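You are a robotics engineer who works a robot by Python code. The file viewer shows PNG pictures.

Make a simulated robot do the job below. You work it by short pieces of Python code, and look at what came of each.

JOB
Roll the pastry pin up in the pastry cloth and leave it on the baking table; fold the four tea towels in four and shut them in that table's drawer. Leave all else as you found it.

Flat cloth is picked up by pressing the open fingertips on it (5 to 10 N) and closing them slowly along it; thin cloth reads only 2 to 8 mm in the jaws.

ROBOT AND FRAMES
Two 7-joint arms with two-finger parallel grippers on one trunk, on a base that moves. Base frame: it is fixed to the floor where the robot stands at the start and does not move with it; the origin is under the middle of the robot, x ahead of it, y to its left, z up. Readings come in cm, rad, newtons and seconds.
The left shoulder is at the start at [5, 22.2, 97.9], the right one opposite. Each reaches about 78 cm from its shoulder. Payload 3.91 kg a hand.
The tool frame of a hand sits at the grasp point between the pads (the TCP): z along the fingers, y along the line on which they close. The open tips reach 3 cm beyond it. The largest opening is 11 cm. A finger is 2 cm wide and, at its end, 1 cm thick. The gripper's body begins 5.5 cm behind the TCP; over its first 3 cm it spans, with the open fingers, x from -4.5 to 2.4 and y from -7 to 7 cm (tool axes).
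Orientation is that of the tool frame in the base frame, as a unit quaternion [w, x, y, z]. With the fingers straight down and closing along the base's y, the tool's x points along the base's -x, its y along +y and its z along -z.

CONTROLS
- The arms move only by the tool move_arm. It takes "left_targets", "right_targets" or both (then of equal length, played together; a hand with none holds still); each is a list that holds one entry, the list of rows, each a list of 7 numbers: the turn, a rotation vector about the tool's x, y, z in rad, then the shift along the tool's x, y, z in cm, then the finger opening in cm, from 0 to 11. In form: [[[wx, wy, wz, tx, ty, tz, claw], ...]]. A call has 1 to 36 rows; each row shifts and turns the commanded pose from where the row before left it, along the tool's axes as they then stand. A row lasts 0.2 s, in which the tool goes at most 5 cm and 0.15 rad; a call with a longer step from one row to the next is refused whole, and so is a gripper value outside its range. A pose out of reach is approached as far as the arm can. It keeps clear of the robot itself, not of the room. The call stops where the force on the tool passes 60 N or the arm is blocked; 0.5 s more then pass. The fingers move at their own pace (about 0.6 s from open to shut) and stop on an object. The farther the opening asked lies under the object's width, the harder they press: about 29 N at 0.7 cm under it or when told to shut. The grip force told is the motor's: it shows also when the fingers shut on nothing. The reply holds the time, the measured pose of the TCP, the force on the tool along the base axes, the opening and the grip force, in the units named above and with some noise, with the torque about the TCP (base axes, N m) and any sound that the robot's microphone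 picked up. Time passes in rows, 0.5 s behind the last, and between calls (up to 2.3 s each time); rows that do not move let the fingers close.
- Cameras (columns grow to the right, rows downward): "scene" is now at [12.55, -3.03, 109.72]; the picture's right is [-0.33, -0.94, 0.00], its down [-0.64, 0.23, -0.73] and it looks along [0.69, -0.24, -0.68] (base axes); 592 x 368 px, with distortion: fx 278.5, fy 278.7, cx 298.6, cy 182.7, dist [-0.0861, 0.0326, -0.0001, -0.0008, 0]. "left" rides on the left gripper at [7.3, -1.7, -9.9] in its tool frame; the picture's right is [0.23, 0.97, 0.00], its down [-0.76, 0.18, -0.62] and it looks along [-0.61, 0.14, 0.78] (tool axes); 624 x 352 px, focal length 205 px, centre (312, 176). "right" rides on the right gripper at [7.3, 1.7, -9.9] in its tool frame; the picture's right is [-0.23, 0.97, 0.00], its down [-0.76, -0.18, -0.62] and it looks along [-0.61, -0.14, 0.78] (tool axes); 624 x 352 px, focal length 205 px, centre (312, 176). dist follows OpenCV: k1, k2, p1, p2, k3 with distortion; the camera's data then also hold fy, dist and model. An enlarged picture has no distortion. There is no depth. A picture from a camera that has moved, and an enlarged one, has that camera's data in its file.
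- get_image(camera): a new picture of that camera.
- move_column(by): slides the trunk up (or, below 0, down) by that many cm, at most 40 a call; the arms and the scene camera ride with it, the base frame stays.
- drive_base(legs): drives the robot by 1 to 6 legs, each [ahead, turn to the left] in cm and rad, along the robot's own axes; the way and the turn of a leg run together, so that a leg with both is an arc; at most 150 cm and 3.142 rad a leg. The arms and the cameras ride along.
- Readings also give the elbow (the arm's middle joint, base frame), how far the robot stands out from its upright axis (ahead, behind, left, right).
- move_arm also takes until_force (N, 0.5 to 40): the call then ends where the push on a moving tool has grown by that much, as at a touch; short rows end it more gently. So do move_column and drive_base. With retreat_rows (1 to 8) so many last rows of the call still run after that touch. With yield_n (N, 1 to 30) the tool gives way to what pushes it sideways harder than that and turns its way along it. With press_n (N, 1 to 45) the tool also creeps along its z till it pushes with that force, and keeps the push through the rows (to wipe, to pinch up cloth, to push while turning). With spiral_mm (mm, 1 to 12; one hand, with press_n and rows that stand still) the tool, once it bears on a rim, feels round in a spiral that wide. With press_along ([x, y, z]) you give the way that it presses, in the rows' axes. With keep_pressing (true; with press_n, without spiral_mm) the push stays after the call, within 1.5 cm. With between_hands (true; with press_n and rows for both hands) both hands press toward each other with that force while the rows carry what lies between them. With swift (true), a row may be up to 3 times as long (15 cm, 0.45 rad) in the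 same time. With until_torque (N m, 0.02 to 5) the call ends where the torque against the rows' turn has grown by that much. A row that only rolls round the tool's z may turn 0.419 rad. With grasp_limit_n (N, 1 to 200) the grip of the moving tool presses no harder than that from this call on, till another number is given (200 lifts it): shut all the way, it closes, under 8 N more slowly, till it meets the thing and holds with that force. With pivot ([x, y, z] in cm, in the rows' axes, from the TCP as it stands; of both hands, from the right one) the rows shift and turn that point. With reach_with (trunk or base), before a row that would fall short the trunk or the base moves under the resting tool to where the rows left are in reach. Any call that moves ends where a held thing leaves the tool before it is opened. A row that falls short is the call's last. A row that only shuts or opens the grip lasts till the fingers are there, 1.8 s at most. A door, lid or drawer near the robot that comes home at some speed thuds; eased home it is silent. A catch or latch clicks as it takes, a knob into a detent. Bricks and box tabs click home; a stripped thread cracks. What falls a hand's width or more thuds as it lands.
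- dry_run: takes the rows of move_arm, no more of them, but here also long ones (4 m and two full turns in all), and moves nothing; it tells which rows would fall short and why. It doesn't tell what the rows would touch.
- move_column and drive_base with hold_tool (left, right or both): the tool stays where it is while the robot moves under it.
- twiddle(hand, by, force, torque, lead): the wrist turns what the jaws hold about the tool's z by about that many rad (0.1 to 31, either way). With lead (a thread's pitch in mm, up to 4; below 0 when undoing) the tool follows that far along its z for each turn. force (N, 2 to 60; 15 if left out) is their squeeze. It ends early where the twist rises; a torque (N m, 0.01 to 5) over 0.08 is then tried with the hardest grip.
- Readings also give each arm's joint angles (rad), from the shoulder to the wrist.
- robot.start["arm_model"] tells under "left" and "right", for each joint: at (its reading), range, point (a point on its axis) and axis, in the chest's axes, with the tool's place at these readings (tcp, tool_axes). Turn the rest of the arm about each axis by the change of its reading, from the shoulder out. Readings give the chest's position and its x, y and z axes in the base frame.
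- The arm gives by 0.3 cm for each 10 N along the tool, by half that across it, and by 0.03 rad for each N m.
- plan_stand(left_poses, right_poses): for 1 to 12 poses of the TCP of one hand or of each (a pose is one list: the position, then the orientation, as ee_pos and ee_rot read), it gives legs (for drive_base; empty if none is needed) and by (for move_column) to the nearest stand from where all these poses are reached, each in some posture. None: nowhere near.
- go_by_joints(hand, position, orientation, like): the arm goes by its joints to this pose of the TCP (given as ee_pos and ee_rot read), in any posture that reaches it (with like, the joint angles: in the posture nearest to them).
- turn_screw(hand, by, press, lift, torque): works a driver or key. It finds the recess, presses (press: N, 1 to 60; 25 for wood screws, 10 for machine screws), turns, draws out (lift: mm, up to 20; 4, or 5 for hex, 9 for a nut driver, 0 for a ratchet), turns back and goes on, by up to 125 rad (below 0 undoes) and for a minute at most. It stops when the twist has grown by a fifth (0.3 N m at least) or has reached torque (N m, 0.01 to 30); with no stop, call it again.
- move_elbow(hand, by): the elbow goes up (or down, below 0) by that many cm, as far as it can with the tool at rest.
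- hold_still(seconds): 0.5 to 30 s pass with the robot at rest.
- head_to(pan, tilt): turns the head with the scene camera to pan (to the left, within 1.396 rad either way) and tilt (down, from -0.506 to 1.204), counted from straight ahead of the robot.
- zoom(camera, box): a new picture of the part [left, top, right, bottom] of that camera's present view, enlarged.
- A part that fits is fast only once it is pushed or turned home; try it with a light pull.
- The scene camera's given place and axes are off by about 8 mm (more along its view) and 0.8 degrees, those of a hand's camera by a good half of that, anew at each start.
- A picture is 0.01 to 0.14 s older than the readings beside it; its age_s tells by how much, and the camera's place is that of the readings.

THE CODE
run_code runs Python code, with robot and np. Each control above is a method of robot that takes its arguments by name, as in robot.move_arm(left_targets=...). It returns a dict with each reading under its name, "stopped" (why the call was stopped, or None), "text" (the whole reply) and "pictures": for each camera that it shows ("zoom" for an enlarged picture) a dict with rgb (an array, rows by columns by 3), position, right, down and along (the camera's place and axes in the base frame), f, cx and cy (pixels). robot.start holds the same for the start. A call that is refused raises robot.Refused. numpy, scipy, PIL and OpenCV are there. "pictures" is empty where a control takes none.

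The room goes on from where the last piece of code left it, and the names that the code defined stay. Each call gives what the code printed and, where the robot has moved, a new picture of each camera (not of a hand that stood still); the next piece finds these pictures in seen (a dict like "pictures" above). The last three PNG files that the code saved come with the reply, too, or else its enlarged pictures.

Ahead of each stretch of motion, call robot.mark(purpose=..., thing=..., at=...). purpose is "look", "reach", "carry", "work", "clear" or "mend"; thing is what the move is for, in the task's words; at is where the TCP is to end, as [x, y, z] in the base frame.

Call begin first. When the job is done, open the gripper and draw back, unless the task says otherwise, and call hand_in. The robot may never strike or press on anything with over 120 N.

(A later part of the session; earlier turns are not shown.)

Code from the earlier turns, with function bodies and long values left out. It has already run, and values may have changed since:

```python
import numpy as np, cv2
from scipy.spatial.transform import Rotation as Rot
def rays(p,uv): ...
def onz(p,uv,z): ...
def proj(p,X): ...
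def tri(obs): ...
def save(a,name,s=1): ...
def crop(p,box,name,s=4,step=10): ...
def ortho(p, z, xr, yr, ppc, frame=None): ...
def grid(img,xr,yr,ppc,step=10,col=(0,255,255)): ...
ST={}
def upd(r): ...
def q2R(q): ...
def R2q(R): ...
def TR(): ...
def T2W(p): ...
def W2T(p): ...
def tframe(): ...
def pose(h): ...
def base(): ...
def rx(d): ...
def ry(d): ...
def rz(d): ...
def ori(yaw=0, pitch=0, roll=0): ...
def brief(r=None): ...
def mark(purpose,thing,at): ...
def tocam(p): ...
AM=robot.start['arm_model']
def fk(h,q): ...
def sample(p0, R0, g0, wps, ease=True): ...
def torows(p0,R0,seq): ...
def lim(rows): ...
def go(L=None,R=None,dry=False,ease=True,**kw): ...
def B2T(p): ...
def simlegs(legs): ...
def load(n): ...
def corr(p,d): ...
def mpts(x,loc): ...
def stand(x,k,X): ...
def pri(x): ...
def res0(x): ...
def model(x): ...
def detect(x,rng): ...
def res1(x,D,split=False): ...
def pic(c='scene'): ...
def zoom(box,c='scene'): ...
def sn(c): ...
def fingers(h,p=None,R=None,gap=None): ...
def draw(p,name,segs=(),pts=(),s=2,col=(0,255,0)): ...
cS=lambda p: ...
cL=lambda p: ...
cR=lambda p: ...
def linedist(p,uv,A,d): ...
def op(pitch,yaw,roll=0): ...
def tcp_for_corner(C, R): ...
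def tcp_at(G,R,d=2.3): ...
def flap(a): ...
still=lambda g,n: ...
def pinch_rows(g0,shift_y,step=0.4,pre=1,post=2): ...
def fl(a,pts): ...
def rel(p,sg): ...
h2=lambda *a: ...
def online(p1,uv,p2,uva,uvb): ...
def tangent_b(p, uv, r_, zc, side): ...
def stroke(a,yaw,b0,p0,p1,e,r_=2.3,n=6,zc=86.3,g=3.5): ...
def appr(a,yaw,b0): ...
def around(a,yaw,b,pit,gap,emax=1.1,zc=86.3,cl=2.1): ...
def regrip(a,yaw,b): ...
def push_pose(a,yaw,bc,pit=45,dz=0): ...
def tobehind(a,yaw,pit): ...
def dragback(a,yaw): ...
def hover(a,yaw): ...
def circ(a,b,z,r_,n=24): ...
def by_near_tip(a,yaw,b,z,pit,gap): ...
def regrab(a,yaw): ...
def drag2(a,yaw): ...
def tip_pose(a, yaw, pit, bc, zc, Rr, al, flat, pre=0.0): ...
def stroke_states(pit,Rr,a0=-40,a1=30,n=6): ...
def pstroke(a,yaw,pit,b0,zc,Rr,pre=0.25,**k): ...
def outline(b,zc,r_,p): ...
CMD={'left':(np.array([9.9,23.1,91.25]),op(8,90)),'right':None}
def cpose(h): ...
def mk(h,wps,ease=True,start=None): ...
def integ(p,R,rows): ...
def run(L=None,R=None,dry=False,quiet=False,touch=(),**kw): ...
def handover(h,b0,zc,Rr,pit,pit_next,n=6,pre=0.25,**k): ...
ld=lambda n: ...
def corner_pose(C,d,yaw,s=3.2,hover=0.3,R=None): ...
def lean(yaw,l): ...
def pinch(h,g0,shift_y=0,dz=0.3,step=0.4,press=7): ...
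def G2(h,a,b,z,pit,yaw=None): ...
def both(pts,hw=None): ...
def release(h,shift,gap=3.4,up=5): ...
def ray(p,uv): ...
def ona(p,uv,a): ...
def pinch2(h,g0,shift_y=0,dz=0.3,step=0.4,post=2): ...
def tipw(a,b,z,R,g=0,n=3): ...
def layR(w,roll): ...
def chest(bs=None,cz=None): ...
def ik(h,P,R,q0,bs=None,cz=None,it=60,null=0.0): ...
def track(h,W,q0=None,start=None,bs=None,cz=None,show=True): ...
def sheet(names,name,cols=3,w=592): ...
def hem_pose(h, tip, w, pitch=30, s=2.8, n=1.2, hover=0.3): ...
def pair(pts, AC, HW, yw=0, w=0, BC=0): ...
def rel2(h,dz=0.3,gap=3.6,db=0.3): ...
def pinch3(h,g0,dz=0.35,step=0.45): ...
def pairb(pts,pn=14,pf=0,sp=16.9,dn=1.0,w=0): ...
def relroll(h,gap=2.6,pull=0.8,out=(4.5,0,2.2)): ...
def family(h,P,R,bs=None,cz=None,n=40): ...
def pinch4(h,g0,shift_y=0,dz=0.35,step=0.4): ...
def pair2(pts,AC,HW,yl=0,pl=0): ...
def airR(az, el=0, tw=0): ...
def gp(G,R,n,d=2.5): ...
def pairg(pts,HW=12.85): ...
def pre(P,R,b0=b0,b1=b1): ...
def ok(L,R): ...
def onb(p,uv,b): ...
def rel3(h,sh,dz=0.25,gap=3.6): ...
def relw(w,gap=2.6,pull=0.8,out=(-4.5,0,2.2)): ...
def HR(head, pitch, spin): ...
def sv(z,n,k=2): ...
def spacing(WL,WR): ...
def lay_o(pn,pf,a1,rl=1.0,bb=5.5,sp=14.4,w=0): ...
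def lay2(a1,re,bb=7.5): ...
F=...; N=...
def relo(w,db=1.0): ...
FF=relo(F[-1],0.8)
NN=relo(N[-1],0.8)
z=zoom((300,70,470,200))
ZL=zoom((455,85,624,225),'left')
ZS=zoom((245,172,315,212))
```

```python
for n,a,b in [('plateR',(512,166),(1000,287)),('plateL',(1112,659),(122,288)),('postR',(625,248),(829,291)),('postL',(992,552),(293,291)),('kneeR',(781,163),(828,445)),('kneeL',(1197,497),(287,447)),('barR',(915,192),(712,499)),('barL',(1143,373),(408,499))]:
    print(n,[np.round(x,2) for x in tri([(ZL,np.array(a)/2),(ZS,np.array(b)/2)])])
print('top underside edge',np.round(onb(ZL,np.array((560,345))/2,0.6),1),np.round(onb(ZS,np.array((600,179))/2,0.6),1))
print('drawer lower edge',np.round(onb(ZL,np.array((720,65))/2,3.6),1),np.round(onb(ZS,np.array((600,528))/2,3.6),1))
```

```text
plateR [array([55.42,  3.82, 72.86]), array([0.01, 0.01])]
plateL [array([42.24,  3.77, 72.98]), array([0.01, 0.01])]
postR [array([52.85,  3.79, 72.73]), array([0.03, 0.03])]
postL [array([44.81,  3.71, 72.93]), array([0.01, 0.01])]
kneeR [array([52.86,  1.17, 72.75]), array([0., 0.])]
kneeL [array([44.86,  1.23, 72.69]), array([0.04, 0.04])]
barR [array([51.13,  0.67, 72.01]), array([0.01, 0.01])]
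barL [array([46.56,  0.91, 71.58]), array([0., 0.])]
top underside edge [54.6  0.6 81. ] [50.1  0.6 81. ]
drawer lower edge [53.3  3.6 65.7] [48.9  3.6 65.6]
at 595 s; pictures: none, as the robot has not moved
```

```python
from scipy.spatial.transform import Slerp
def mid(Ra,Rb,t): return Slerp([0,1],Rot.from_matrix([Ra,Rb]))(t).as_matrix()
BAR=np.array([48.85,0.75,72.05])
RH=HR(0,58,-90); PH=BAR-RH[:,2]*1.6
pl,Rl=pose('left'); pr,Rr=pose('right')
RW=HR(0,56,90)
WL=[(np.array([56,-6,92.]),mid(Rl,RH,0.4),3,6),(np.array([50.5,-9,83.5]),mid(Rl,RH,0.85),3,6),(PH-RH[:,2]*5.5,RH,3,6)]
WR=[(np.array([63,13,99.]),mid(Rr,RW,0.3),3,6),(np.array([70,10,101.]),mid(Rr,RW,0.68),3,6),(np.array([76,9,101.]),RW,3,6)]
print(PH,lim(mk('left',WL)),lim(mk('right',WR)))
print(ok(WL,WR)); track('left',WL+[(PH,RH,3,3),(PH+[0,-8,0],RH,3,3),(PH+[0,-14,0],RH,3,3)]); track('right',WR)
```

```text
[48.85       -0.60687695 72.89787082] (18, 2.17, 0.111) (18, 1.64, 0.14)
left hand would fall short: row 3, 4, 5, 6, 7, 8, 9, 10, 11, 12, 13, 14, 15, 16, 17, 18 (row 3: joint 5 at its end (1 is at the shoulder); short by 1.5 cm and 0.087 rad; another posture of the arm reaches the last pose; with reach_with the robot looks for a place from which the rows are in reach)
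6 [ 1.85 -0.22 -2.54  2.15 -2.83  1.23  0.63] 1.9 0.09 [ 40.  -9. 130.]
12 [ 1.37 -0.12 -2.54  1.97 -2.83  1.66  0.91] 2.4 0.1 [ 38.  -9. 116.]
18 [ 1.18 -0.09 -2.54  1.6  -2.83  1.5   0.96] 2.7 0.14 [ 37. -11. 111.]
21 [ 1.13 -0.09 -2.54  1.35 -2.83  1.3   0.89] 2.6 0.16 [ 37. -11. 109.]
24 [ 1.07 -0.12 -2.54  1.53 -2.83  1.54  0.96] 3.3 0.18 [ 37. -12. 108.]
27 [ 0.99 -0.15 -2.54  1.63 -2.83  1.71  1.  ] 4.0 0.2 [ 38. -14. 106.]
6 [ 1.62  0.18 -1.91  1.35 -1.97  1.45 -1.5 ] 0.0 0.0 [ 81.  -8. 124.]
12 [ 1.58  0.68 -1.84  1.91 -2.35  1.24 -0.69] 0.0 0.0 [ 94. -13. 123.]
18 [ 1.53  1.   -1.92  2.1  -2.83  1.09  0.04] 2.3 0.05 [101. -19. 122.]
at 595 s; pictures: scene
```

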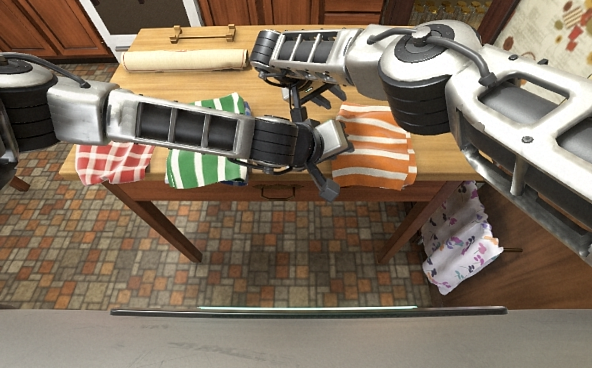

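```python
print(np.round(AM['left']['range'],2).tolist())
rng=np.random.default_rng(0)
def fam(h,P,R,bs,cz,n=60):
    rg=np.array(AM[h]['range']); out=[]
    for i in range(n):
        q0=rng.uniform(rg[:,0],rg[:,1]); q0[0]=rng.uniform(0,1.8); q0[1]=rng.uniform(-0.2,1.0); q0[2]=rng.uniform(-2.3,0); q0[3]=1.3
        q,ep,er,el=ik(h,P,R,q0,bs,cz)
        if ep<0.1 and er<0.01: out.append((np.min(np.minimum(q-rg[:,0],rg[:,1]-q)),q,el))
    return out
BS=np.array([55.1,-57.5,0.004])
def showfam(h,P,R,bs=BS,cz=123.5):
    o=fam(h,P,R,bs,cz)
    for sg in (1,-1):
        oo=sorted([x for x in o if x[1][5]*sg>0],key=lambda x:-x[0])[:2]
        for m,q,el in oo: print('   ',round(m,2),np.round(q,2),np.round(el))
for sp_ in (90,-90):
    R=HR(0,58,sp_); print('handle spin',sp_); showfam('left',BAR-R[:,2]*1.6,R)
    R=HR(0,30,sp_); print('pulled'); showfam('left',BAR+[0,-34,0]-R[:,2]*1.6,R)
    R=HR(0,56,sp_); print('red'); showfam('left',np.array([12,-2.5,85]),R)
    print('orange right'); showfam('right',np.array([71,-2.5,85]),R)
```

```text
[[-1.15, 2.97], [-0.4, 2.57], [-2.57, 2.57], [0.03, 2.51], [-2.86, 2.86], [-2.01, 2.01], [-3.0, 3.0]]
handle spin 90
    0.18 [ 0.69  0.06 -1.49  0.71  2.63  0.69 -2.82] [ 33. -33. 101.]
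    0.15 [ 0.67  0.05 -1.44  0.71  2.6   0.68 -2.85] [ 33. -34. 100.]
    0.46 [ 0.72  0.06 -1.56  0.71 -0.47 -0.7   0.35] [ 33. -33. 101.]
    0.46 [ 0.71  0.06 -1.55  0.71 -0.47 -0.7   0.35] [ 33. -33. 101.]
pulled
    0.32 [-0.62 -0.08 -0.49  1.86  2.51  0.88  2.16] [ 36. -68.  98.]
    0.29 [-0.63 -0.11 -0.46  1.86  2.51  0.86  2.12] [ 37. -68.  99.]
    0.65 [ 0.07  0.46 -1.35  1.86 -0.36 -1.33 -0.12] [ 21. -50.  96.]
    0.65 [ 0.06  0.46 -1.35  1.86 -0.36 -1.33 -0.12] [ 21. -50.  96.]
red
    0.42 [ 0.23  0.82 -0.4   1.32 -2.44  0.36  1.77] [ 12. -46. 104.]
    0.41 [ 1.25  1.03 -2.13  1.32  2.46  0.35 -2.21] [  8. -37. 117.]
    1.2 [ 0.53  1.04 -1.02  1.32  0.18 -0.22 -0.45] [  8. -43. 110.]
    1.2 [ 0.45  1.   -0.88  1.32  0.34 -0.24 -0.68] [  9. -44. 108.]
orange right
    0.59 [ 0.28  0.34 -0.62  1.56 -0.23 -0.83  2.42] [ 86. -43.  97.]
    0.52 [ 0.31  0.38 -0.69  1.56 -0.23 -0.84  2.48] [ 87. -42.  97.]
handle spin -90
    0.4 [ 0.53 -0.   -1.    0.71  2.34  0.58  0.08] [ 34. -37.  98.]
    0.37 [ 0.49 -0.03 -0.87  0.71  2.27  0.54  0.01] [ 35. -37.  98.]
    0.4 [ 0.84  0.04 -1.92  0.71 -0.26 -0.75 -2.6 ] [ 34. -31. 103.]
    0.39 [ 0.83  0.04 -1.89  0.71 -0.27 -0.74 -2.62] [ 33. -31. 103.]
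pulled
    0.34 [-0.55  0.04 -0.6   1.86  2.52  0.96 -0.84] [ 33. -66.  97.]
    0.33 [-0.52  0.07 -0.63  1.86  2.53  0.99 -0.8 ] [ 32. -66.  97.]
    0.41 [-0.57  0.01 -0.57  1.86 -0.62 -0.94  2.26] [ 34. -67.  98.]
    0.31 [-0.62 -0.09 -0.48  1.86 -0.63 -0.87  2.14] [ 37. -68.  98.]
red
    0.5 [ 0.16  0.63 -0.09  1.32 -2.37  0.5  -1.74] [ 16. -47. 100.]
    0.49 [ 0.17  0.69 -0.18  1.32 -2.37  0.46 -1.64] [ 14. -47. 101.]
    1.2 [ 0.23  0.83 -0.42  1.32  0.7  -0.35  1.8 ] [ 11. -46. 104.]
    1.19 [ 0.21  0.79 -0.34  1.32  0.73 -0.38  1.69] [ 12. -46. 103.]
orange right
    0.95 [ 0.81  0.62 -1.47  1.56 -0.13 -0.94 -0.01] [ 93. -34. 106.]
    0.95 [ 0.78  0.62 -1.42  1.56 -0.14 -0.93 -0.04] [ 93. -34. 106.]
at 595 s; pictures: none, as the robot has not moved
```

```python
def fkT(h,q,bs=None,cz=None):
    o,C=chest(bs,cz); p,Rf,pts,axs=fk(h,q); return C@p+o,C@Rf,(C@np.array(pts).T).T+o
def hull(h,p,R,gap=3):
    sy=-1.7 if h=='left' else 1.7
    P=[(x,y,3) for x in(-1,1) for y in(-gap/2-1,gap/2+1)]+[(x,y,z) for x in(-4.5,2.4) for y in(-7,7) for z in(-5.5,-13)]+[(x,sy+y,z) for x in(6,10.5) for y in(-2,2) for z in(-9,-14)]
    return p+np.array(P,float)@R.T
def jpath(h,q0,q1,bs=None,cz=None,n=10):
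    for t in np.linspace(0,1,n+1):
        p,R,pts=fkT(h,np.array(q0)*(1-t)+np.array(q1)*t,bs,cz); H=hull(h,p,R)
        print(round(t,1),'tcp',np.round(p),'z',np.round(R[:,2],2),'bmax',round(H[:,1].max(),1),'zmin',round(H[:,2].min(),1),'wrist',np.round(pts[5]),'elbow',np.round(pts[3]))
pl,Rl=pose('left'); pr,Rr=pose('right')
WL=[(np.array([56,0,97.]),Rl,3,6)]
WR=[(np.array([64,14,98.]),mid(Rr,HR(0,35,0),0.35),3,3),(np.array([77,13,103.]),HR(0,35,-10),3,5)]
WL=[(np.array([56,0,97.]),Rl,3,8)]
print(lim(mk('right',WR)),ok(WL,WR))
q0,_=track('left',WL); qr0,_=track('right',WR)
RH=HR(0,58,90); PH=BAR-RH[:,2]*1.6; PP=PH-RH[:,2]*7
q1,ep,er,el=ik('left',PP,RH,[0.8,0.15,-1.6,1.2,-0.4,-0.8,0.35],BS,123.5); print(np.round(q1,2),ep,er,PP)
jpath('left',q0,q1,BS,123.5)
```

```text
(8, 3.44, 0.105) every row is in reach
8 [ 1.41  0.58 -1.88  2.05 -2.61  0.74 -1.03] 0.0 0.0 [ 18. -12. 119.]
3 [ 1.62  0.14 -2.    1.28 -1.97  1.43 -1.95] 0.0 0.0 [ 80.  -7. 124.]
8 [ 1.76  0.83 -1.98  1.8  -2.09  0.98 -2.12] 0.0 0.0 [ 98. -16. 127.]
[ 0.73  0.28 -1.65  1.24 -0.36 -1.01  0.28] 8.535809022211112e-08 1.4734733671083337e-09 [48.85       -6.54321363 76.60730567]
0.0 tcp [ 56. -15.  97.] z [ 0.55  0.47 -0.69] bmax -12.7 zmin 93.1 wrist [ 45. -24. 110.] elbow [ 18. -27. 119.]
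0.1 tcp [ 59. -17.  95.] z [ 0.66  0.29 -0.7 ] bmax -12.7 zmin 91.1 wrist [ 46. -23. 108.] elbow [ 19. -27. 117.]
0.2 tcp [ 61. -19.  94.] z [ 0.77  0.16 -0.62] bmax -12.0 zmin 90.4 wrist [ 47. -22. 106.] elbow [ 20. -27. 115.]
0.3 tcp [ 64. -19.  95.] z [ 0.86  0.12 -0.49] bmax -11.5 zmin 90.7 wrist [ 47. -21. 104.] elbow [ 20. -27. 113.]
0.4 tcp [ 65. -18.  95.] z [ 0.92  0.16 -0.35] bmax -11.3 zmin 91.7 wrist [ 48. -21. 102.] elbow [ 21. -28. 112.]
0.5 tcp [ 66. -15.  95.] z [ 0.93  0.29 -0.22] bmax -9.5 zmin 90.6 wrist [ 48. -21.  99.] elbow [ 22. -28. 110.]
0.6 tcp [ 65. -11.  94.] z [ 0.87  0.47 -0.15] bmax -7.6 zmin 87.4 wrist [ 48. -20.  97.] elbow [ 23. -29. 108.]
0.7 tcp [62. -8. 91.] z [ 0.73  0.66 -0.15] bmax -4.4 zmin 84.1 wrist [ 49. -21.  94.] elbow [ 24. -30. 106.]
0.8 tcp [59. -5. 87.] z [ 0.53  0.82 -0.23] bmax -2.4 zmin 80.8 wrist [ 49. -21.  92.] elbow [ 25. -31. 105.]
0.9 tcp [54. -5. 82.] z [ 0.27  0.89 -0.37] bmax -1.0 zmin 77.3 wrist [ 49. -22.  89.] elbow [ 26. -32. 103.]
1.0 tcp [49. -7. 77.] z [-0.    0.85 -0.53] bmax -2.7 zmin 72.9 wrist [ 49. -23.  87.] elbow [ 26. -33. 102.]
at 595 s; pictures: scene
```

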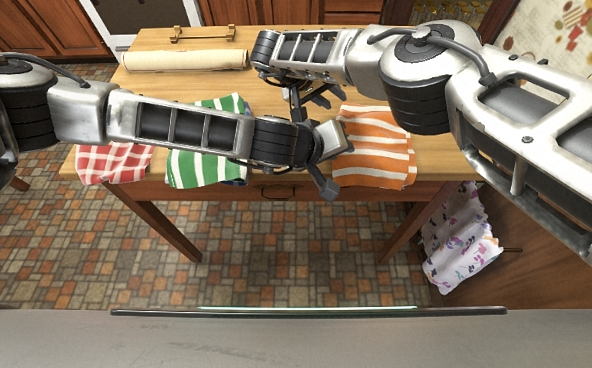

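```python
WL=[(np.array([55,-3,96.]),Rl,3,8)]
WR=[(np.array([64,14,98.]),mid(Rr,HR(0,35,0),0.35),3,3),(np.array([77,14,103.]),HR(0,35,-10),3,5)]
t=ok(WL,WR); print(t)
if t.startswith('every row'):
    mark('clear','orange tea towel',WL[-1][0])
    r=go(WL,WR)
    mark('reach','drawer',WL[-1][0]+[0,-15,0])
    r=upd(robot.drive_base(legs=[[-15,0]])); CMD['left']=CMD['right']=None; brief(r)
S=pic('scene'); sv(S,'s0',2)
```

```text
every row is in reach
stopped=None left joints allow a turn about the tool's z of: [2.443, -4.887] | right joints allow a turn about the tool's z of: [5.934, -0.873] | stops so far: 1, the hardest at 64 N
l p=[54.9, -2.9, 96.0] z=[0.55, 0.47, -0.69] y=[-0.78, -0.0, -0.62] gap=2.99 gf=0.0 F=[-2.0, -1.7, 0.4] q=[1.34, 0.63, -1.87, 2.14, -2.7, 0.8, -1.0] el=[17.0, -13.0, 117.0]
r p=[77.0, 14.1, 103.0] z=[-0.0, 0.57, -0.82] y=[-0.98, -0.14, -0.1] gap=3.01 gf=0.1 F=[0.6, -0.2, 0.2] q=[1.74, 0.81, -1.95, 1.73, -2.06, 0.97, -2.18] el=[97.0, -16.0, 126.0]
base=[55.106, -42.497, 0.004] chestz=123.4 t=596.9 out=[59.0, 29.0, 45.0, 50.0]
stopped=None stops so far: 1, the hardest at 64 N
l p=[54.9, -17.8, 96.0] z=[0.55, 0.47, -0.69] y=[-0.78, -0.0, -0.63] gap=2.99 gf=0.0 F=[-1.6, -1.7, 0.1] q=[1.34, 0.63, -1.87, 2.14, -2.71, 0.8, -1.0] el=[17.0, -28.0, 117.0]
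r p=[76.9, -0.6, 103.0] z=[-0.0, 0.57, -0.82] y=[-0.98, -0.15, -0.1] gap=3.01 gf=0.0 F=[0.5, -1.0, -0.4] q=[1.74, 0.81, -1.95, 1.73, -2.07, 0.96, -2.18] el=[97.0, -31.0, 126.0]
base=[54.509, -57.693, 0.002] chestz=123.4 t=598.6 out=[59.0, 29.0, 45.0, 50.0]
at 599 s; pictures: scene, right, left, s0.png
```

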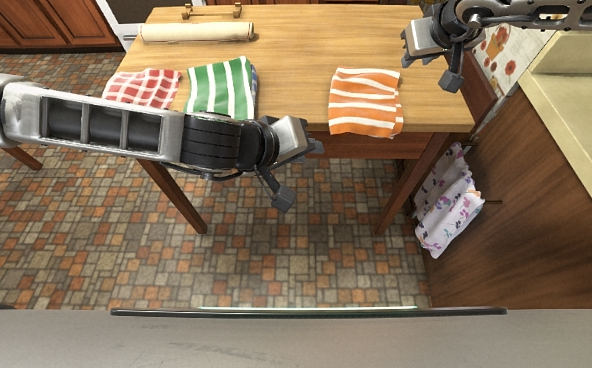

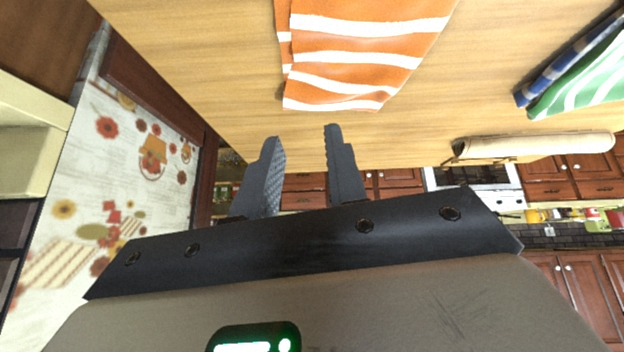

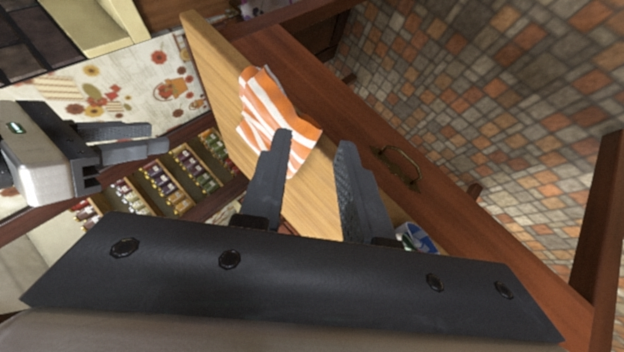

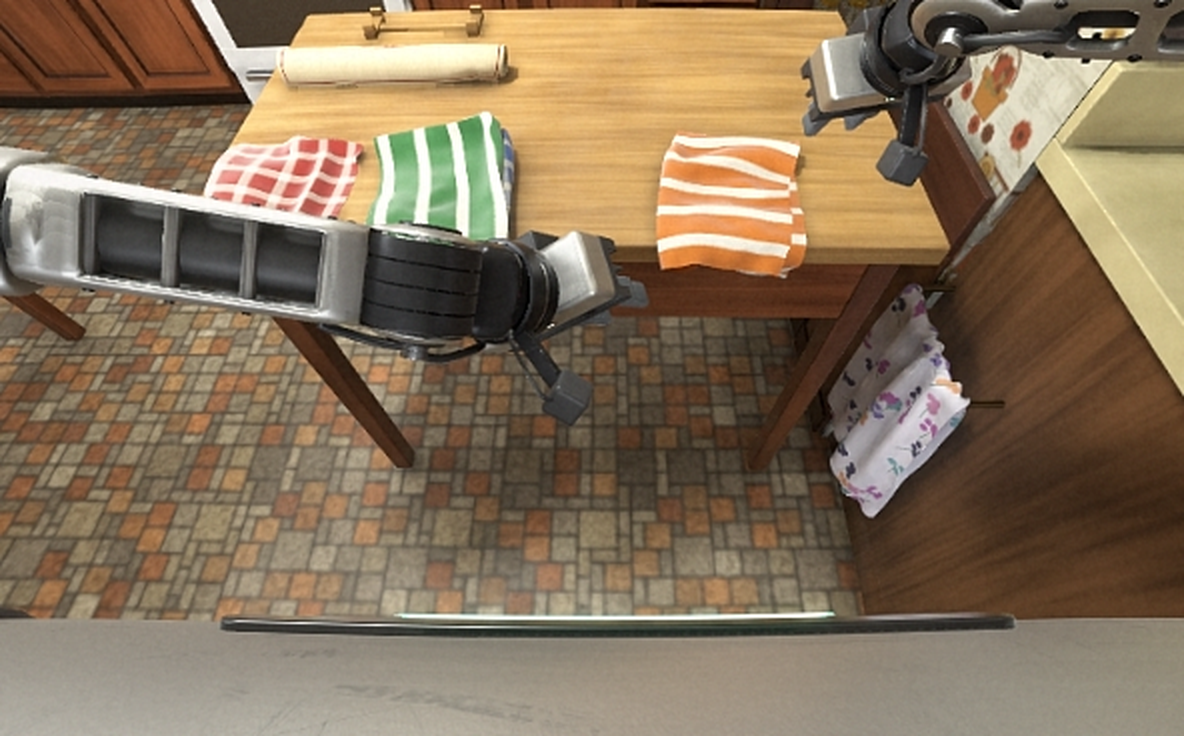

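```python
p,R=pose('left'); print(T2W(p),R2q(TR()@R)); print({k:v for k,v in ST.items() if 'left' in k and ('pos' in k or 'rot' in k)})
PP=PH-RH[:,2]*11
q1,ep,er,el=ik('left',PP,RH,[0.75,0.35,-1.6,1.4,-0.35,-1.1,0.3]); print(np.round(q1,2),ep,er,PP)
jpath('left',ST['left_joint angles'],q1)
```

```text
[ 83.23 -93.72  96.  ] [0.3700632862333816, -0.5830997185785445, 0.710121441150543, -0.1370234330107386]
{'left_ee_pos': [83.23, -93.72, 96.0], 'left_ee_rot': [0.37, -0.583, 0.71, -0.137]}
[ 0.71  0.34 -1.66  1.44 -0.36 -1.15  0.24] 3.302015134877262e-07 3.1545300246223915e-09 [48.85       -9.93540601 78.72698273]
0.0 tcp [ 54. -18.  96.] z [ 0.55  0.47 -0.69] bmax -15.5 zmin 92.0 wrist [ 44. -27. 109.] elbow [ 16. -28. 117.]
0.1 tcp [ 57. -21.  94.] z [ 0.66  0.26 -0.7 ] bmax -16.2 zmin 90.1 wrist [ 45. -26. 107.] elbow [ 17. -28. 115.]
0.2 tcp [ 60. -23.  94.] z [ 0.78  0.11 -0.61] bmax -16.0 zmin 89.8 wrist [ 45. -25. 105.] elbow [ 18. -28. 114.]
0.3 tcp [ 63. -24.  95.] z [ 0.88  0.05 -0.46] bmax -15.9 zmin 90.6 wrist [ 46. -25. 103.] elbow [ 19. -29. 112.]
0.4 tcp [ 64. -23.  96.] z [ 0.95  0.09 -0.29] bmax -15.9 zmin 92.3 wrist [ 46. -25. 102.] elbow [ 19. -29. 111.]
0.5 tcp [ 65. -20.  97.] z [ 0.96  0.23 -0.15] bmax -14.0 zmin 91.5 wrist [ 47. -24.  99.] elbow [ 20. -29. 109.]
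0.6 tcp [ 64. -16.  96.] z [ 0.9   0.43 -0.07] bmax -11.7 zmin 88.8 wrist [ 47. -24.  97.] elbow [ 21. -30. 107.]
0.7 tcp [ 62. -12.  94.] z [ 0.76  0.65 -0.08] bmax -8.6 zmin 85.9 wrist [ 48. -24.  95.] elbow [ 22. -31. 106.]
0.8 tcp [59. -9. 90.] z [ 0.55  0.82 -0.18] bmax -6.1 zmin 82.7 wrist [ 48. -25.  93.] elbow [ 23. -32. 104.]
0.9 tcp [54. -8. 84.] z [ 0.28  0.89 -0.34] bmax -4.6 zmin 79.3 wrist [ 49. -25.  91.] elbow [ 23. -33. 103.]
1.0 tcp [ 49. -10.  79.] z [-0.    0.85 -0.53] bmax -6.1 zmin 75.0 wrist [ 49. -26.  89.] elbow [ 24. -34. 102.]
at 599 s; pictures: none, as the robot has not moved
```

```python
def gj(h,P,R,like):
    r=upd(robot.go_by_joints(hand=h,position=[float(v) for v in T2W(P)],orientation=[float(v) for v in R2q(TR()@R)],like=[float(v) for v in like])); CMD[h]=None; brief(r); return r
mark('reach','drawer',PP)
r=gj('left',PP,RH,q1)
Lp=pic('left'); draw(Lp,'l0.png',[((46.6,0.75,72.05),(51.1,0.75,72.05)),((40,0.6,83.9),(60,0.6,83.9)),((40,0.6,81),(60,0.6,81))],[(44.83,3.75,72.83),(52.85,3.75,72.83)])
```

```text
stopped=None stops so far: 1, the hardest at 64 N
l p=[48.8, -10.0, 78.7] z=[0.0, 0.85, -0.53] y=[-0.0, 0.53, 0.85] gap=2.99 gf=0.1 F=[-2.2, 0.6, 2.1] q=[0.68, 0.36, -1.61, 1.46, -0.39, -1.13, 0.2] el=[24.0, -35.0, 101.0]
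r p=[77.0, -0.7, 103.0] z=[-0.0, 0.57, -0.82] y=[-0.98, -0.15, -0.1] gap=3.01 gf=0.0 F=[0.9, 0.2, -0.2] q=[1.73, 0.81, -1.95, 1.73, -2.07, 0.96, -2.18] el=[97.0, -31.0, 126.0]
base=[54.508, -57.747, 0.002] chestz=123.4 t=602.2 out=[60.0, 29.0, 37.0, 50.0]
at 602 s; pictures: scene, left, l0.png
```

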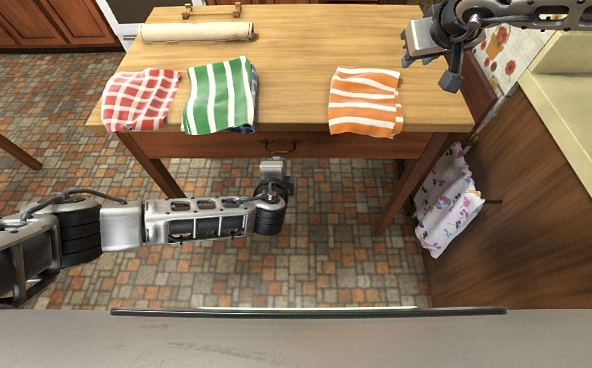

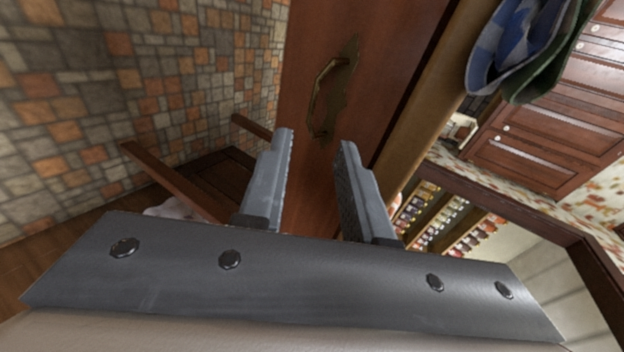

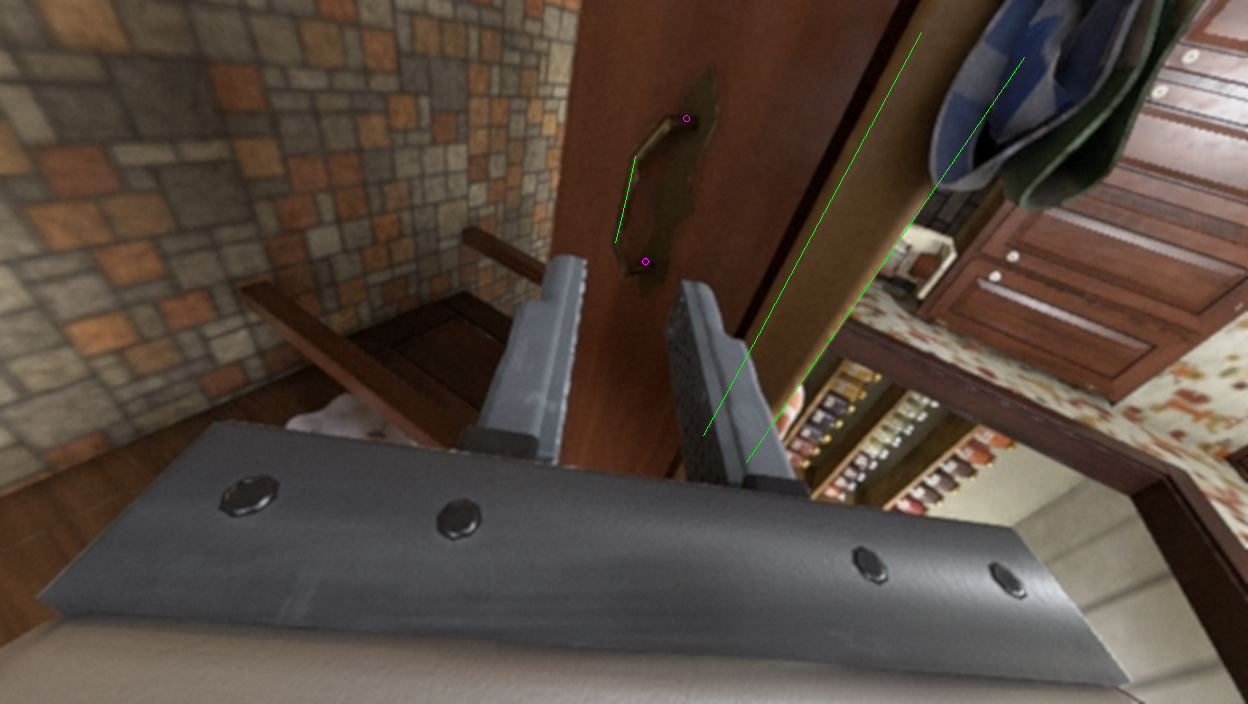

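```python
ZB=zoom((400,0,624,126),'left'); sv(ZB,'l1',2)
WL=[(PH-RH[:,2]*3.5,RH,3,3),(PH,RH,3,4)]
t=ok(WL,None); print(t)
mark('reach','drawer',PH)
r=go(WL,None)
if r['stopped'] is None:
    r=run([[0,0,0,0,0,0,0]],None,grasp_limit_n=200)
z=zoom((230,70,410,190),'left'); sv(z,'l0',1.5)
```

```text
every row is in reach
stopped=None left joints allow a turn about the tool's z of: [3.84, -3.142] | stops so far: 1, the hardest at 64 N
l p=[48.8, -0.6, 73.0] z=[0.0, 0.85, -0.53] y=[-0.0, 0.53, 0.85] gap=2.99 gf=0.0 F=[-0.9, -0.4, 3.2] q=[0.72, 0.06, -1.56, 0.72, -0.46, -0.7, 0.35] el=[33.0, -33.0, 101.0]
r p=[76.9, -0.7, 103.0] z=[-0.0, 0.57, -0.82] y=[-0.98, -0.15, -0.1] gap=3.01 gf=0.1 F=[0.8, 0.2, -0.2] q=[1.73, 0.81, -1.95, 1.73, -2.07, 0.96, -2.18] el=[97.0, -31.0, 126.0]
base=[54.508, -57.747, 0.002] chestz=123.4 t=604.1 out=[61.0, 29.0, 29.0, 50.0]
stopped=None left joints allow a turn about the tool's z of: [3.84, -3.142] | stops so far: 1, the hardest at 64 N
l p=[48.9, -0.7, 72.9] z=[0.0, 0.85, -0.53] y=[-0.0, 0.53, 0.85] gap=0.66 gf=28.9 F=[-0.5, -1.9, 3.4] q=[0.72, 0.06, -1.56, 0.72, -0.46, -0.7, 0.35] el=[33.0, -33.0, 101.0]
r p=[77.0, -0.7, 103.0] z=[-0.0, 0.57, -0.82] y=[-0.98, -0.15, -0.1] gap=3.01 gf=0.1 F=[0.7, 0.2, -0.3] q=[1.73, 0.81, -1.95, 1.73, -2.07, 0.96, -2.18] el=[97.0, -31.0, 126.0]
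base=[54.849, -57.797, 0.004] chestz=123.4 t=604.6 out=[60.0, 29.0, 29.0, 50.0]
at 605 s; pictures: scene, left, l1.png, l0.png
```

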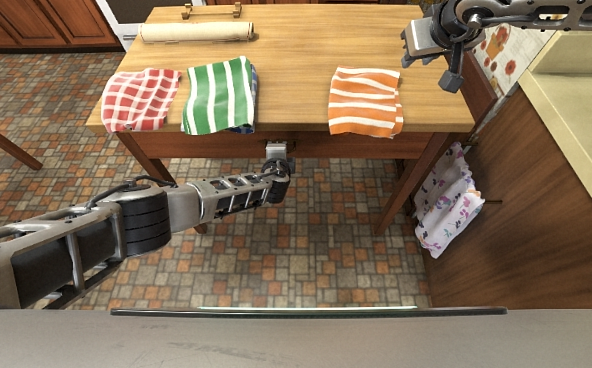

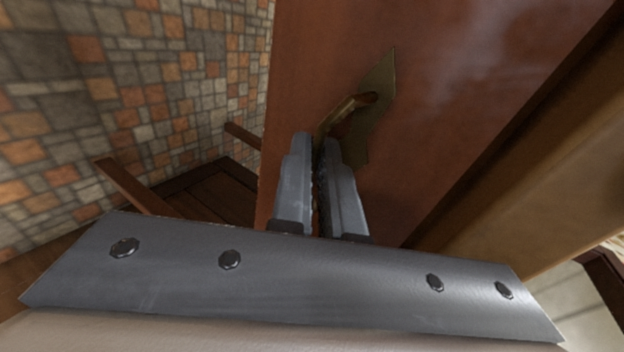

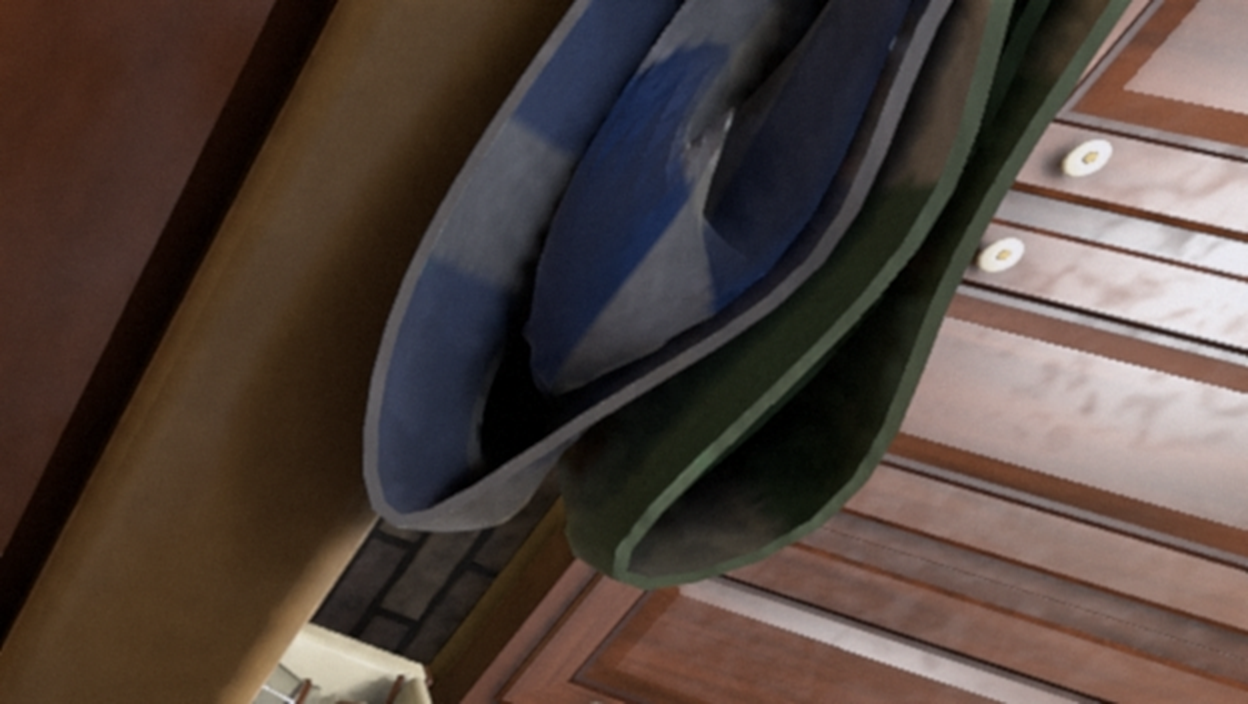

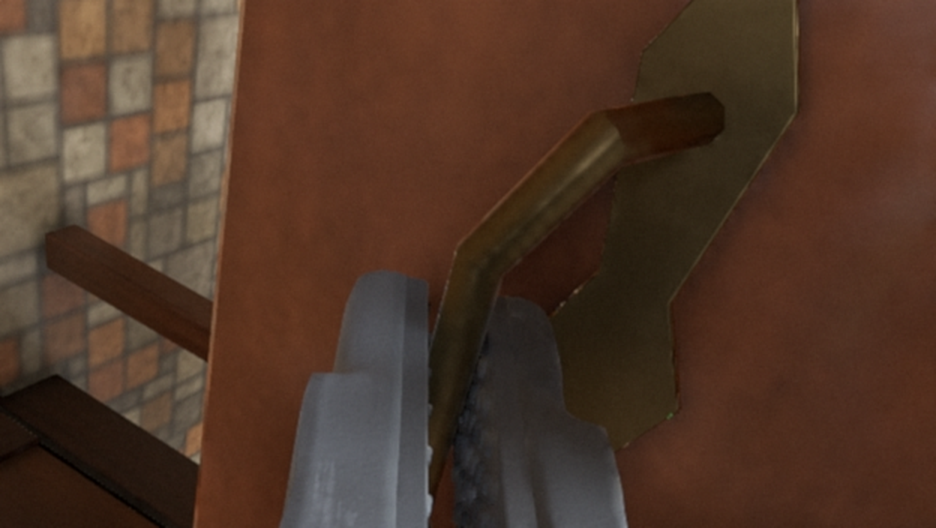

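```python
p,R=pose('left')
WL=[(p+[0,-3,0],R,0,4),(p+[0,-18,0],R,0,9)]
t=ok(WL,None); print(t, lim(mk('left',WL)))
mark('work','drawer',WL[-1][0])
r=go(WL,None,yield_n=12)
print(r['text'][:900])
S=pic('scene'); sv(S,'s0',2)
```

```text
every row is in reach (13, 2.08, 0.0)
stopped=None left joints allow a turn about the tool's z of: [3.84, -2.967] | stops so far: 1, the hardest at 64 N
l p=[48.8, -17.6, 72.9] z=[-0.0, 0.85, -0.52] y=[-0.0, 0.52, 0.85] gap=0.68 gf=28.6 F=[0.4, 15.2, 0.1] q=[0.45, 0.34, -1.6, 1.4, -0.64, -1.16, 0.32] el=[25.0, -40.0, 98.0]
r p=[77.0, -0.6, 102.9] z=[-0.0, 0.57, -0.82] y=[-0.98, -0.15, -0.1] gap=3.01 gf=0.1 F=[0.3, 0.2, -0.1] q=[1.73, 0.81, -1.95, 1.73, -2.07, 0.96, -2.18] el=[97.0, -31.0, 126.0]
base=[54.846, -57.787, 0.004] chestz=123.4 t=607.7 out=[60.0, 29.0, 36.0, 50.0]
time_s: 607.7
left_ee_pos: [77.54, -91.35, 72.91]
left_ee_rot: [0.09, 0.161, 0.857, 0.48]
left_contact_force: [5.9, 14.0, 0.1]
left_moment: [-0.06, -0.22, -0.46]
left_finger_gap: 0.68
left_gripper_force: 28.6
left_joint angles: [0.45, 0.34, -1.602, 1.4, -0.642, -1.162, 0.321]
left_elbow: [46.9, -103.5, 97.5]
right_ee_pos: [109.99, -85.69, 102.92]
right_ee_rot: [0.261, -0.607, 0.736, 0.148]
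right_contact_force: [0.4, 0.1, -0.1]
right_moment: [-0.24, 0.24, -0.18]
right_finger_gap: 3.01
right_gripper_force: 0.1
right_joint angles: [1.733, 0.81, -1.95, 1.73, -2.068, 0.963, -2.176]
right_elbow: [118.1, -121.1, 126.2]
left joints allow a turn about the tool's z of: [3.84, -2.967]
trunk travel left (down, up): [-47.6, 0.7]
robot x, y, heading: [68.59, -130.97, 1.203]
stands out: [60.0, 29.0, 36.0, 50.0]
chest position: [68.91, -130.53, 123.39]
chest axes: [[0.3603, 0.9328, -0.0015], [-0.9328, 0
at 608 s; pictures: scene, left, s0.png
```

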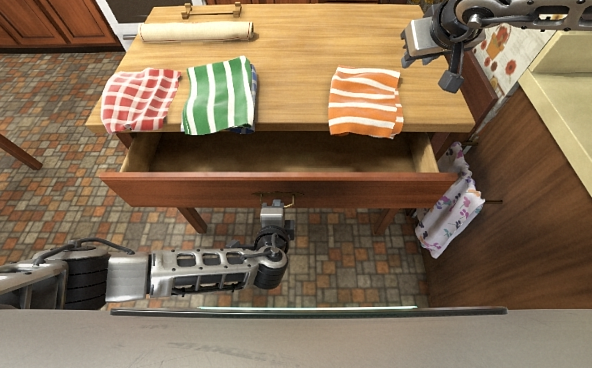

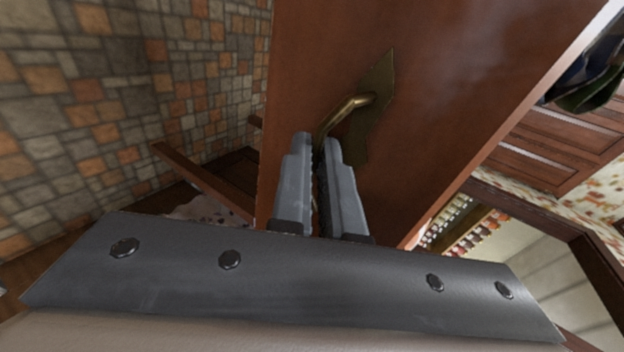

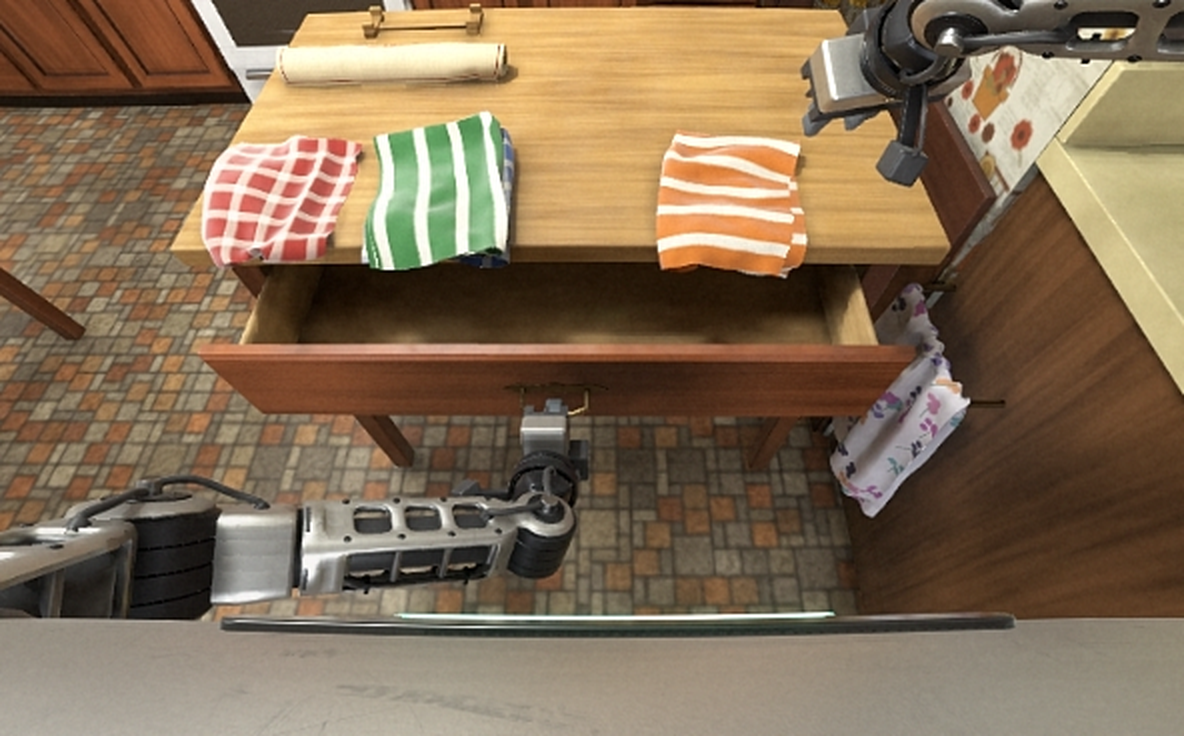

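```python
p,R=pose('left'); bar=p+R[:,2]*1.6; print(bar)
for db,pit in [(-12,58),(-16,58),(-16,45),(-20,45),(-20,35),(-24,35)]:
    R2=HR(0,pit,90); WL=[(bar+[0,db,0]-R2[:,2]*1.6,R2,0,12)]
    print(db,pit,ok(WL,None)[:160])
z=zoom((90,120,480,215)); sv(z,'z0',2)
```

```text
[ 48.78127349 -16.25972148  72.07406339]
-12 58 left hand would fall short: row 9, 10, 11, 12 (row 9: the arm would meet the robot's body; short by 0.6 cm and 0.0 rad; no clear posture reaches the last pose f
-16 58 left hand would fall short: row 7, 8, 9, 10, 11, 12 (row 7: the arm would meet the robot's body; short by 0.7 cm and 0.0 rad; no clear posture reaches the last 
-16 45 left hand would fall short: row 9, 10, 11, 12 (row 9: the arm would meet the robot's body; short by 1.5 cm and 0.017 rad; no clear posture reaches the last pose
-20 45 left hand would fall short: row 7, 8, 9, 10, 11, 12 (row 7: the arm would meet the robot's body; short by 1.7 cm and 0.017 rad; no clear posture reaches the las
-20 35 left hand would fall short: row 8, 9, 10, 11, 12 (row 8: the arm would meet the robot's body; short by 1.8 cm and 0.035 rad; no clear posture reaches the last p
-24 35 left hand would fall short: row 6, 7, 8, 9, 10, 11, 12 (row 6: the arm would meet the robot's body; short by 0.6 cm and 0.017 rad; no clear posture reaches the
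at 608 s; pictures: scene, z0.png
```

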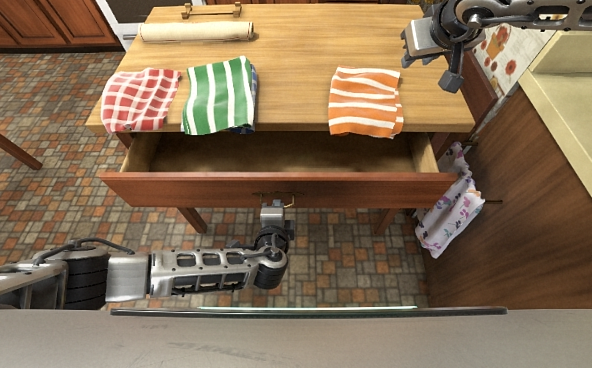

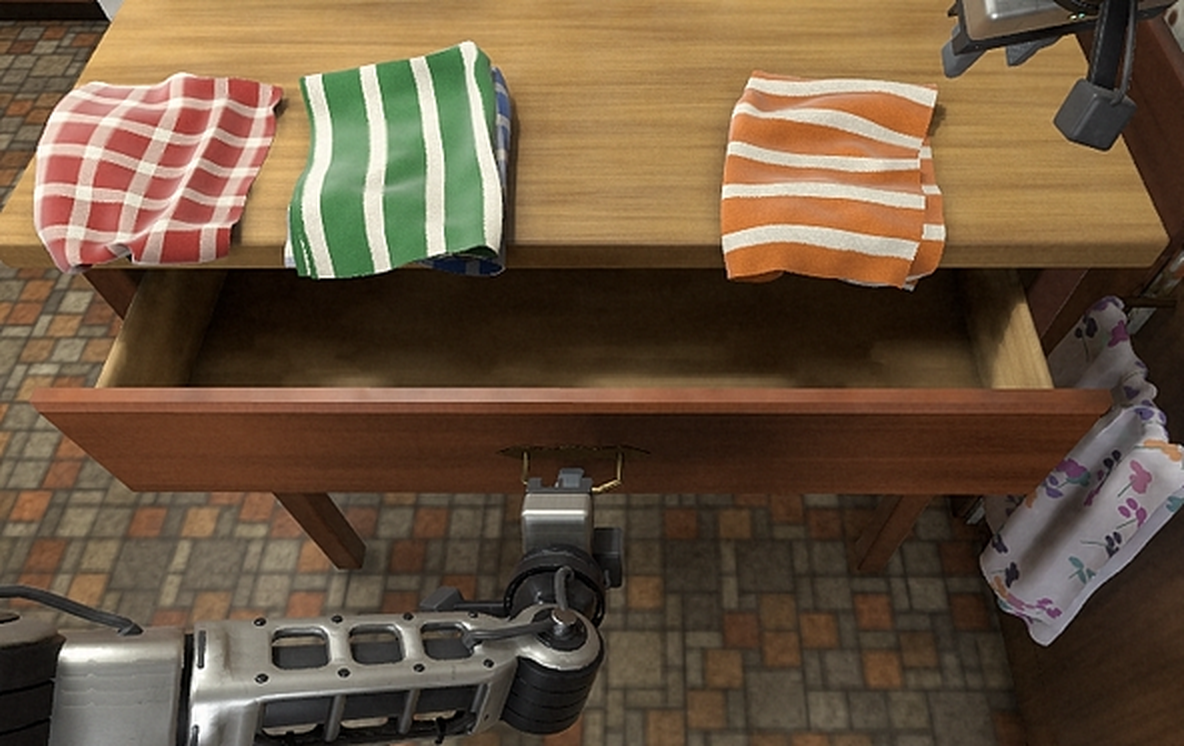

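```python
X=17.0
print('front top corners',[np.round(onb(z,np.array(uv)/2,3.8-X),1) for uv in [(33,403),(1110,405),(133,490),(1025,494)]])
print('front top back edge',[np.round(onz(z,np.array(uv)/2,80),1) for uv in [(40,389),(1105,391)]])
for zz in (77,78,79): print(zz,'sides top',[np.round(onz(z,np.array(uv)/2,zz),1) for uv in [(97,386),(110,386),(145,272),(158,272),(1053,388),(1043,388),(1018,272)]])
for zz in (66.5,67.5,68.5): print(zz,'floor corners',[np.round(onz(z,np.array(uv)/2,zz),1) for uv in [(188,386),(228,275),(985,386),(955,275)]])
for db,pit in [(-11,42),(-13,36),(-14,33),(-15,30)]:
    R2=HR(0,pit,90); WL=[(bar+[0,db,0]-R2[:,2]*1.6,R2,0,12)]
    print(db,pit,ok(WL,None)[:160])
```

```text
front top corners [array([  7.6, -13.2,  81.1]), array([ 90.6, -13.2,  80.5]), array([  7.4, -13.2,  66.2]), array([ 90.2, -13.2,  65.2])]
front top back edge [array([  6.7, -11.2,  80. ]), array([ 91. , -11.6,  80. ])]
77 sides top [array([ 8.7, -8.9, 77. ]), array([ 9.8, -8.9, 77. ]), array([ 8.7,  3.9, 77. ]), array([ 9.9,  3.9, 77. ]), array([88.8, -9.3, 77. ]), array([88. , -9.3, 77. ]), array([89. ,  3.5, 77. ])]
78 sides top [array([ 9.5, -9.5, 78. ]), array([10.6, -9.5, 78. ]), array([ 9.5,  3. , 78. ]), array([10.7,  3. , 78. ]), array([88.2, -9.9, 78. ]), array([87.4, -9.9, 78. ]), array([88.4,  2.6, 78. ])]
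79 sides top [array([ 10.4, -10.2,  79. ]), array([ 11.4, -10.2,  79. ]), array([10.3,  2.1, 79. ]), array([11.5,  2. , 79. ]), array([ 87.6, -10.6,  79. ]), array([ 86.8, -10.6,  79. ]), array([87.8,  1.7, 79. ])]
66.5 floor corners [array([ 9.3, -1.8, 66.5]), array([ 9.4, 12.9, 66.5]), array([88.6, -2. , 66.5]), array([88.6, 12.5, 66.5])]
67.5 floor corners [array([10. , -2.4, 67.5]), array([10.1, 12. , 67.5]), array([88.1, -2.6, 67.5]), array([88.1, 11.6, 67.5])]
68.5 floor corners [array([10.7, -3.1, 68.5]), array([10.8, 11.1, 68.5]), array([87.6, -3.3, 68.5]), array([87.5, 10.7, 68.5])]
-11 42 every row is in reach
-13 36 every row is in reach
-14 33 every row is in reach
-15 30 every row is in reach
at 608 s; pictures: scene
```

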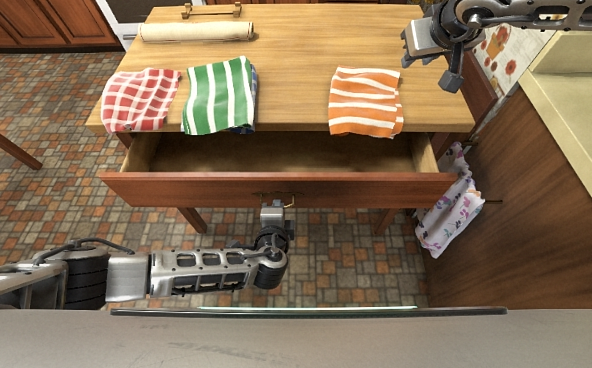

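```python
R2=HR(0,37,90); WL=[(bar+[0,-13.6,0]-R2[:,2]*1.6,R2,0,10)]
t=ok(WL,None); print(t)
if t.startswith('every row'):
    mark('work','drawer',WL[-1][0])
    r=go(WL,None,ease=False,until_force=18)
    print([l for l in r['text'].split('\n') if 'sound' in l or 'moment' in l])
z=zoom((230,70,410,190),'left'); sv(z,'l0',1.5)
```

```text
every row is in reach
stopped=None left joints allow a turn about the tool's z of: [4.014, -0.349] | stops so far: 1, the hardest at 64 N
l p=[48.8, -30.7, 73.4] z=[-0.01, 0.62, -0.79] y=[0.0, 0.79, 0.62] gap=0.68 gf=29.1 F=[-2.8, 14.1, -0.6] q=[0.31, 0.46, -1.61, 1.79, -0.38, -1.37, 0.12] el=[21.0, -44.0, 97.0]
r p=[76.9, -0.6, 102.9] z=[-0.0, 0.57, -0.82] y=[-0.98, -0.15, -0.1] gap=3.01 gf=0.0 F=[0.4, 0.1, 0.0] q=[1.74, 0.81, -1.95, 1.73, -2.07, 0.96, -2.18] el=[97.0, -31.0, 126.0]
base=[54.846, -57.787, 0.004] chestz=123.3 t=613.5 out=[60.0, 29.0, 39.0, 50.0]
['left_moment: [0.03, -0.2, -0.07]', 'right_moment: [-0.24, 0.25, -0.18]']
at 613 s; pictures: scene, left, l0.png
```

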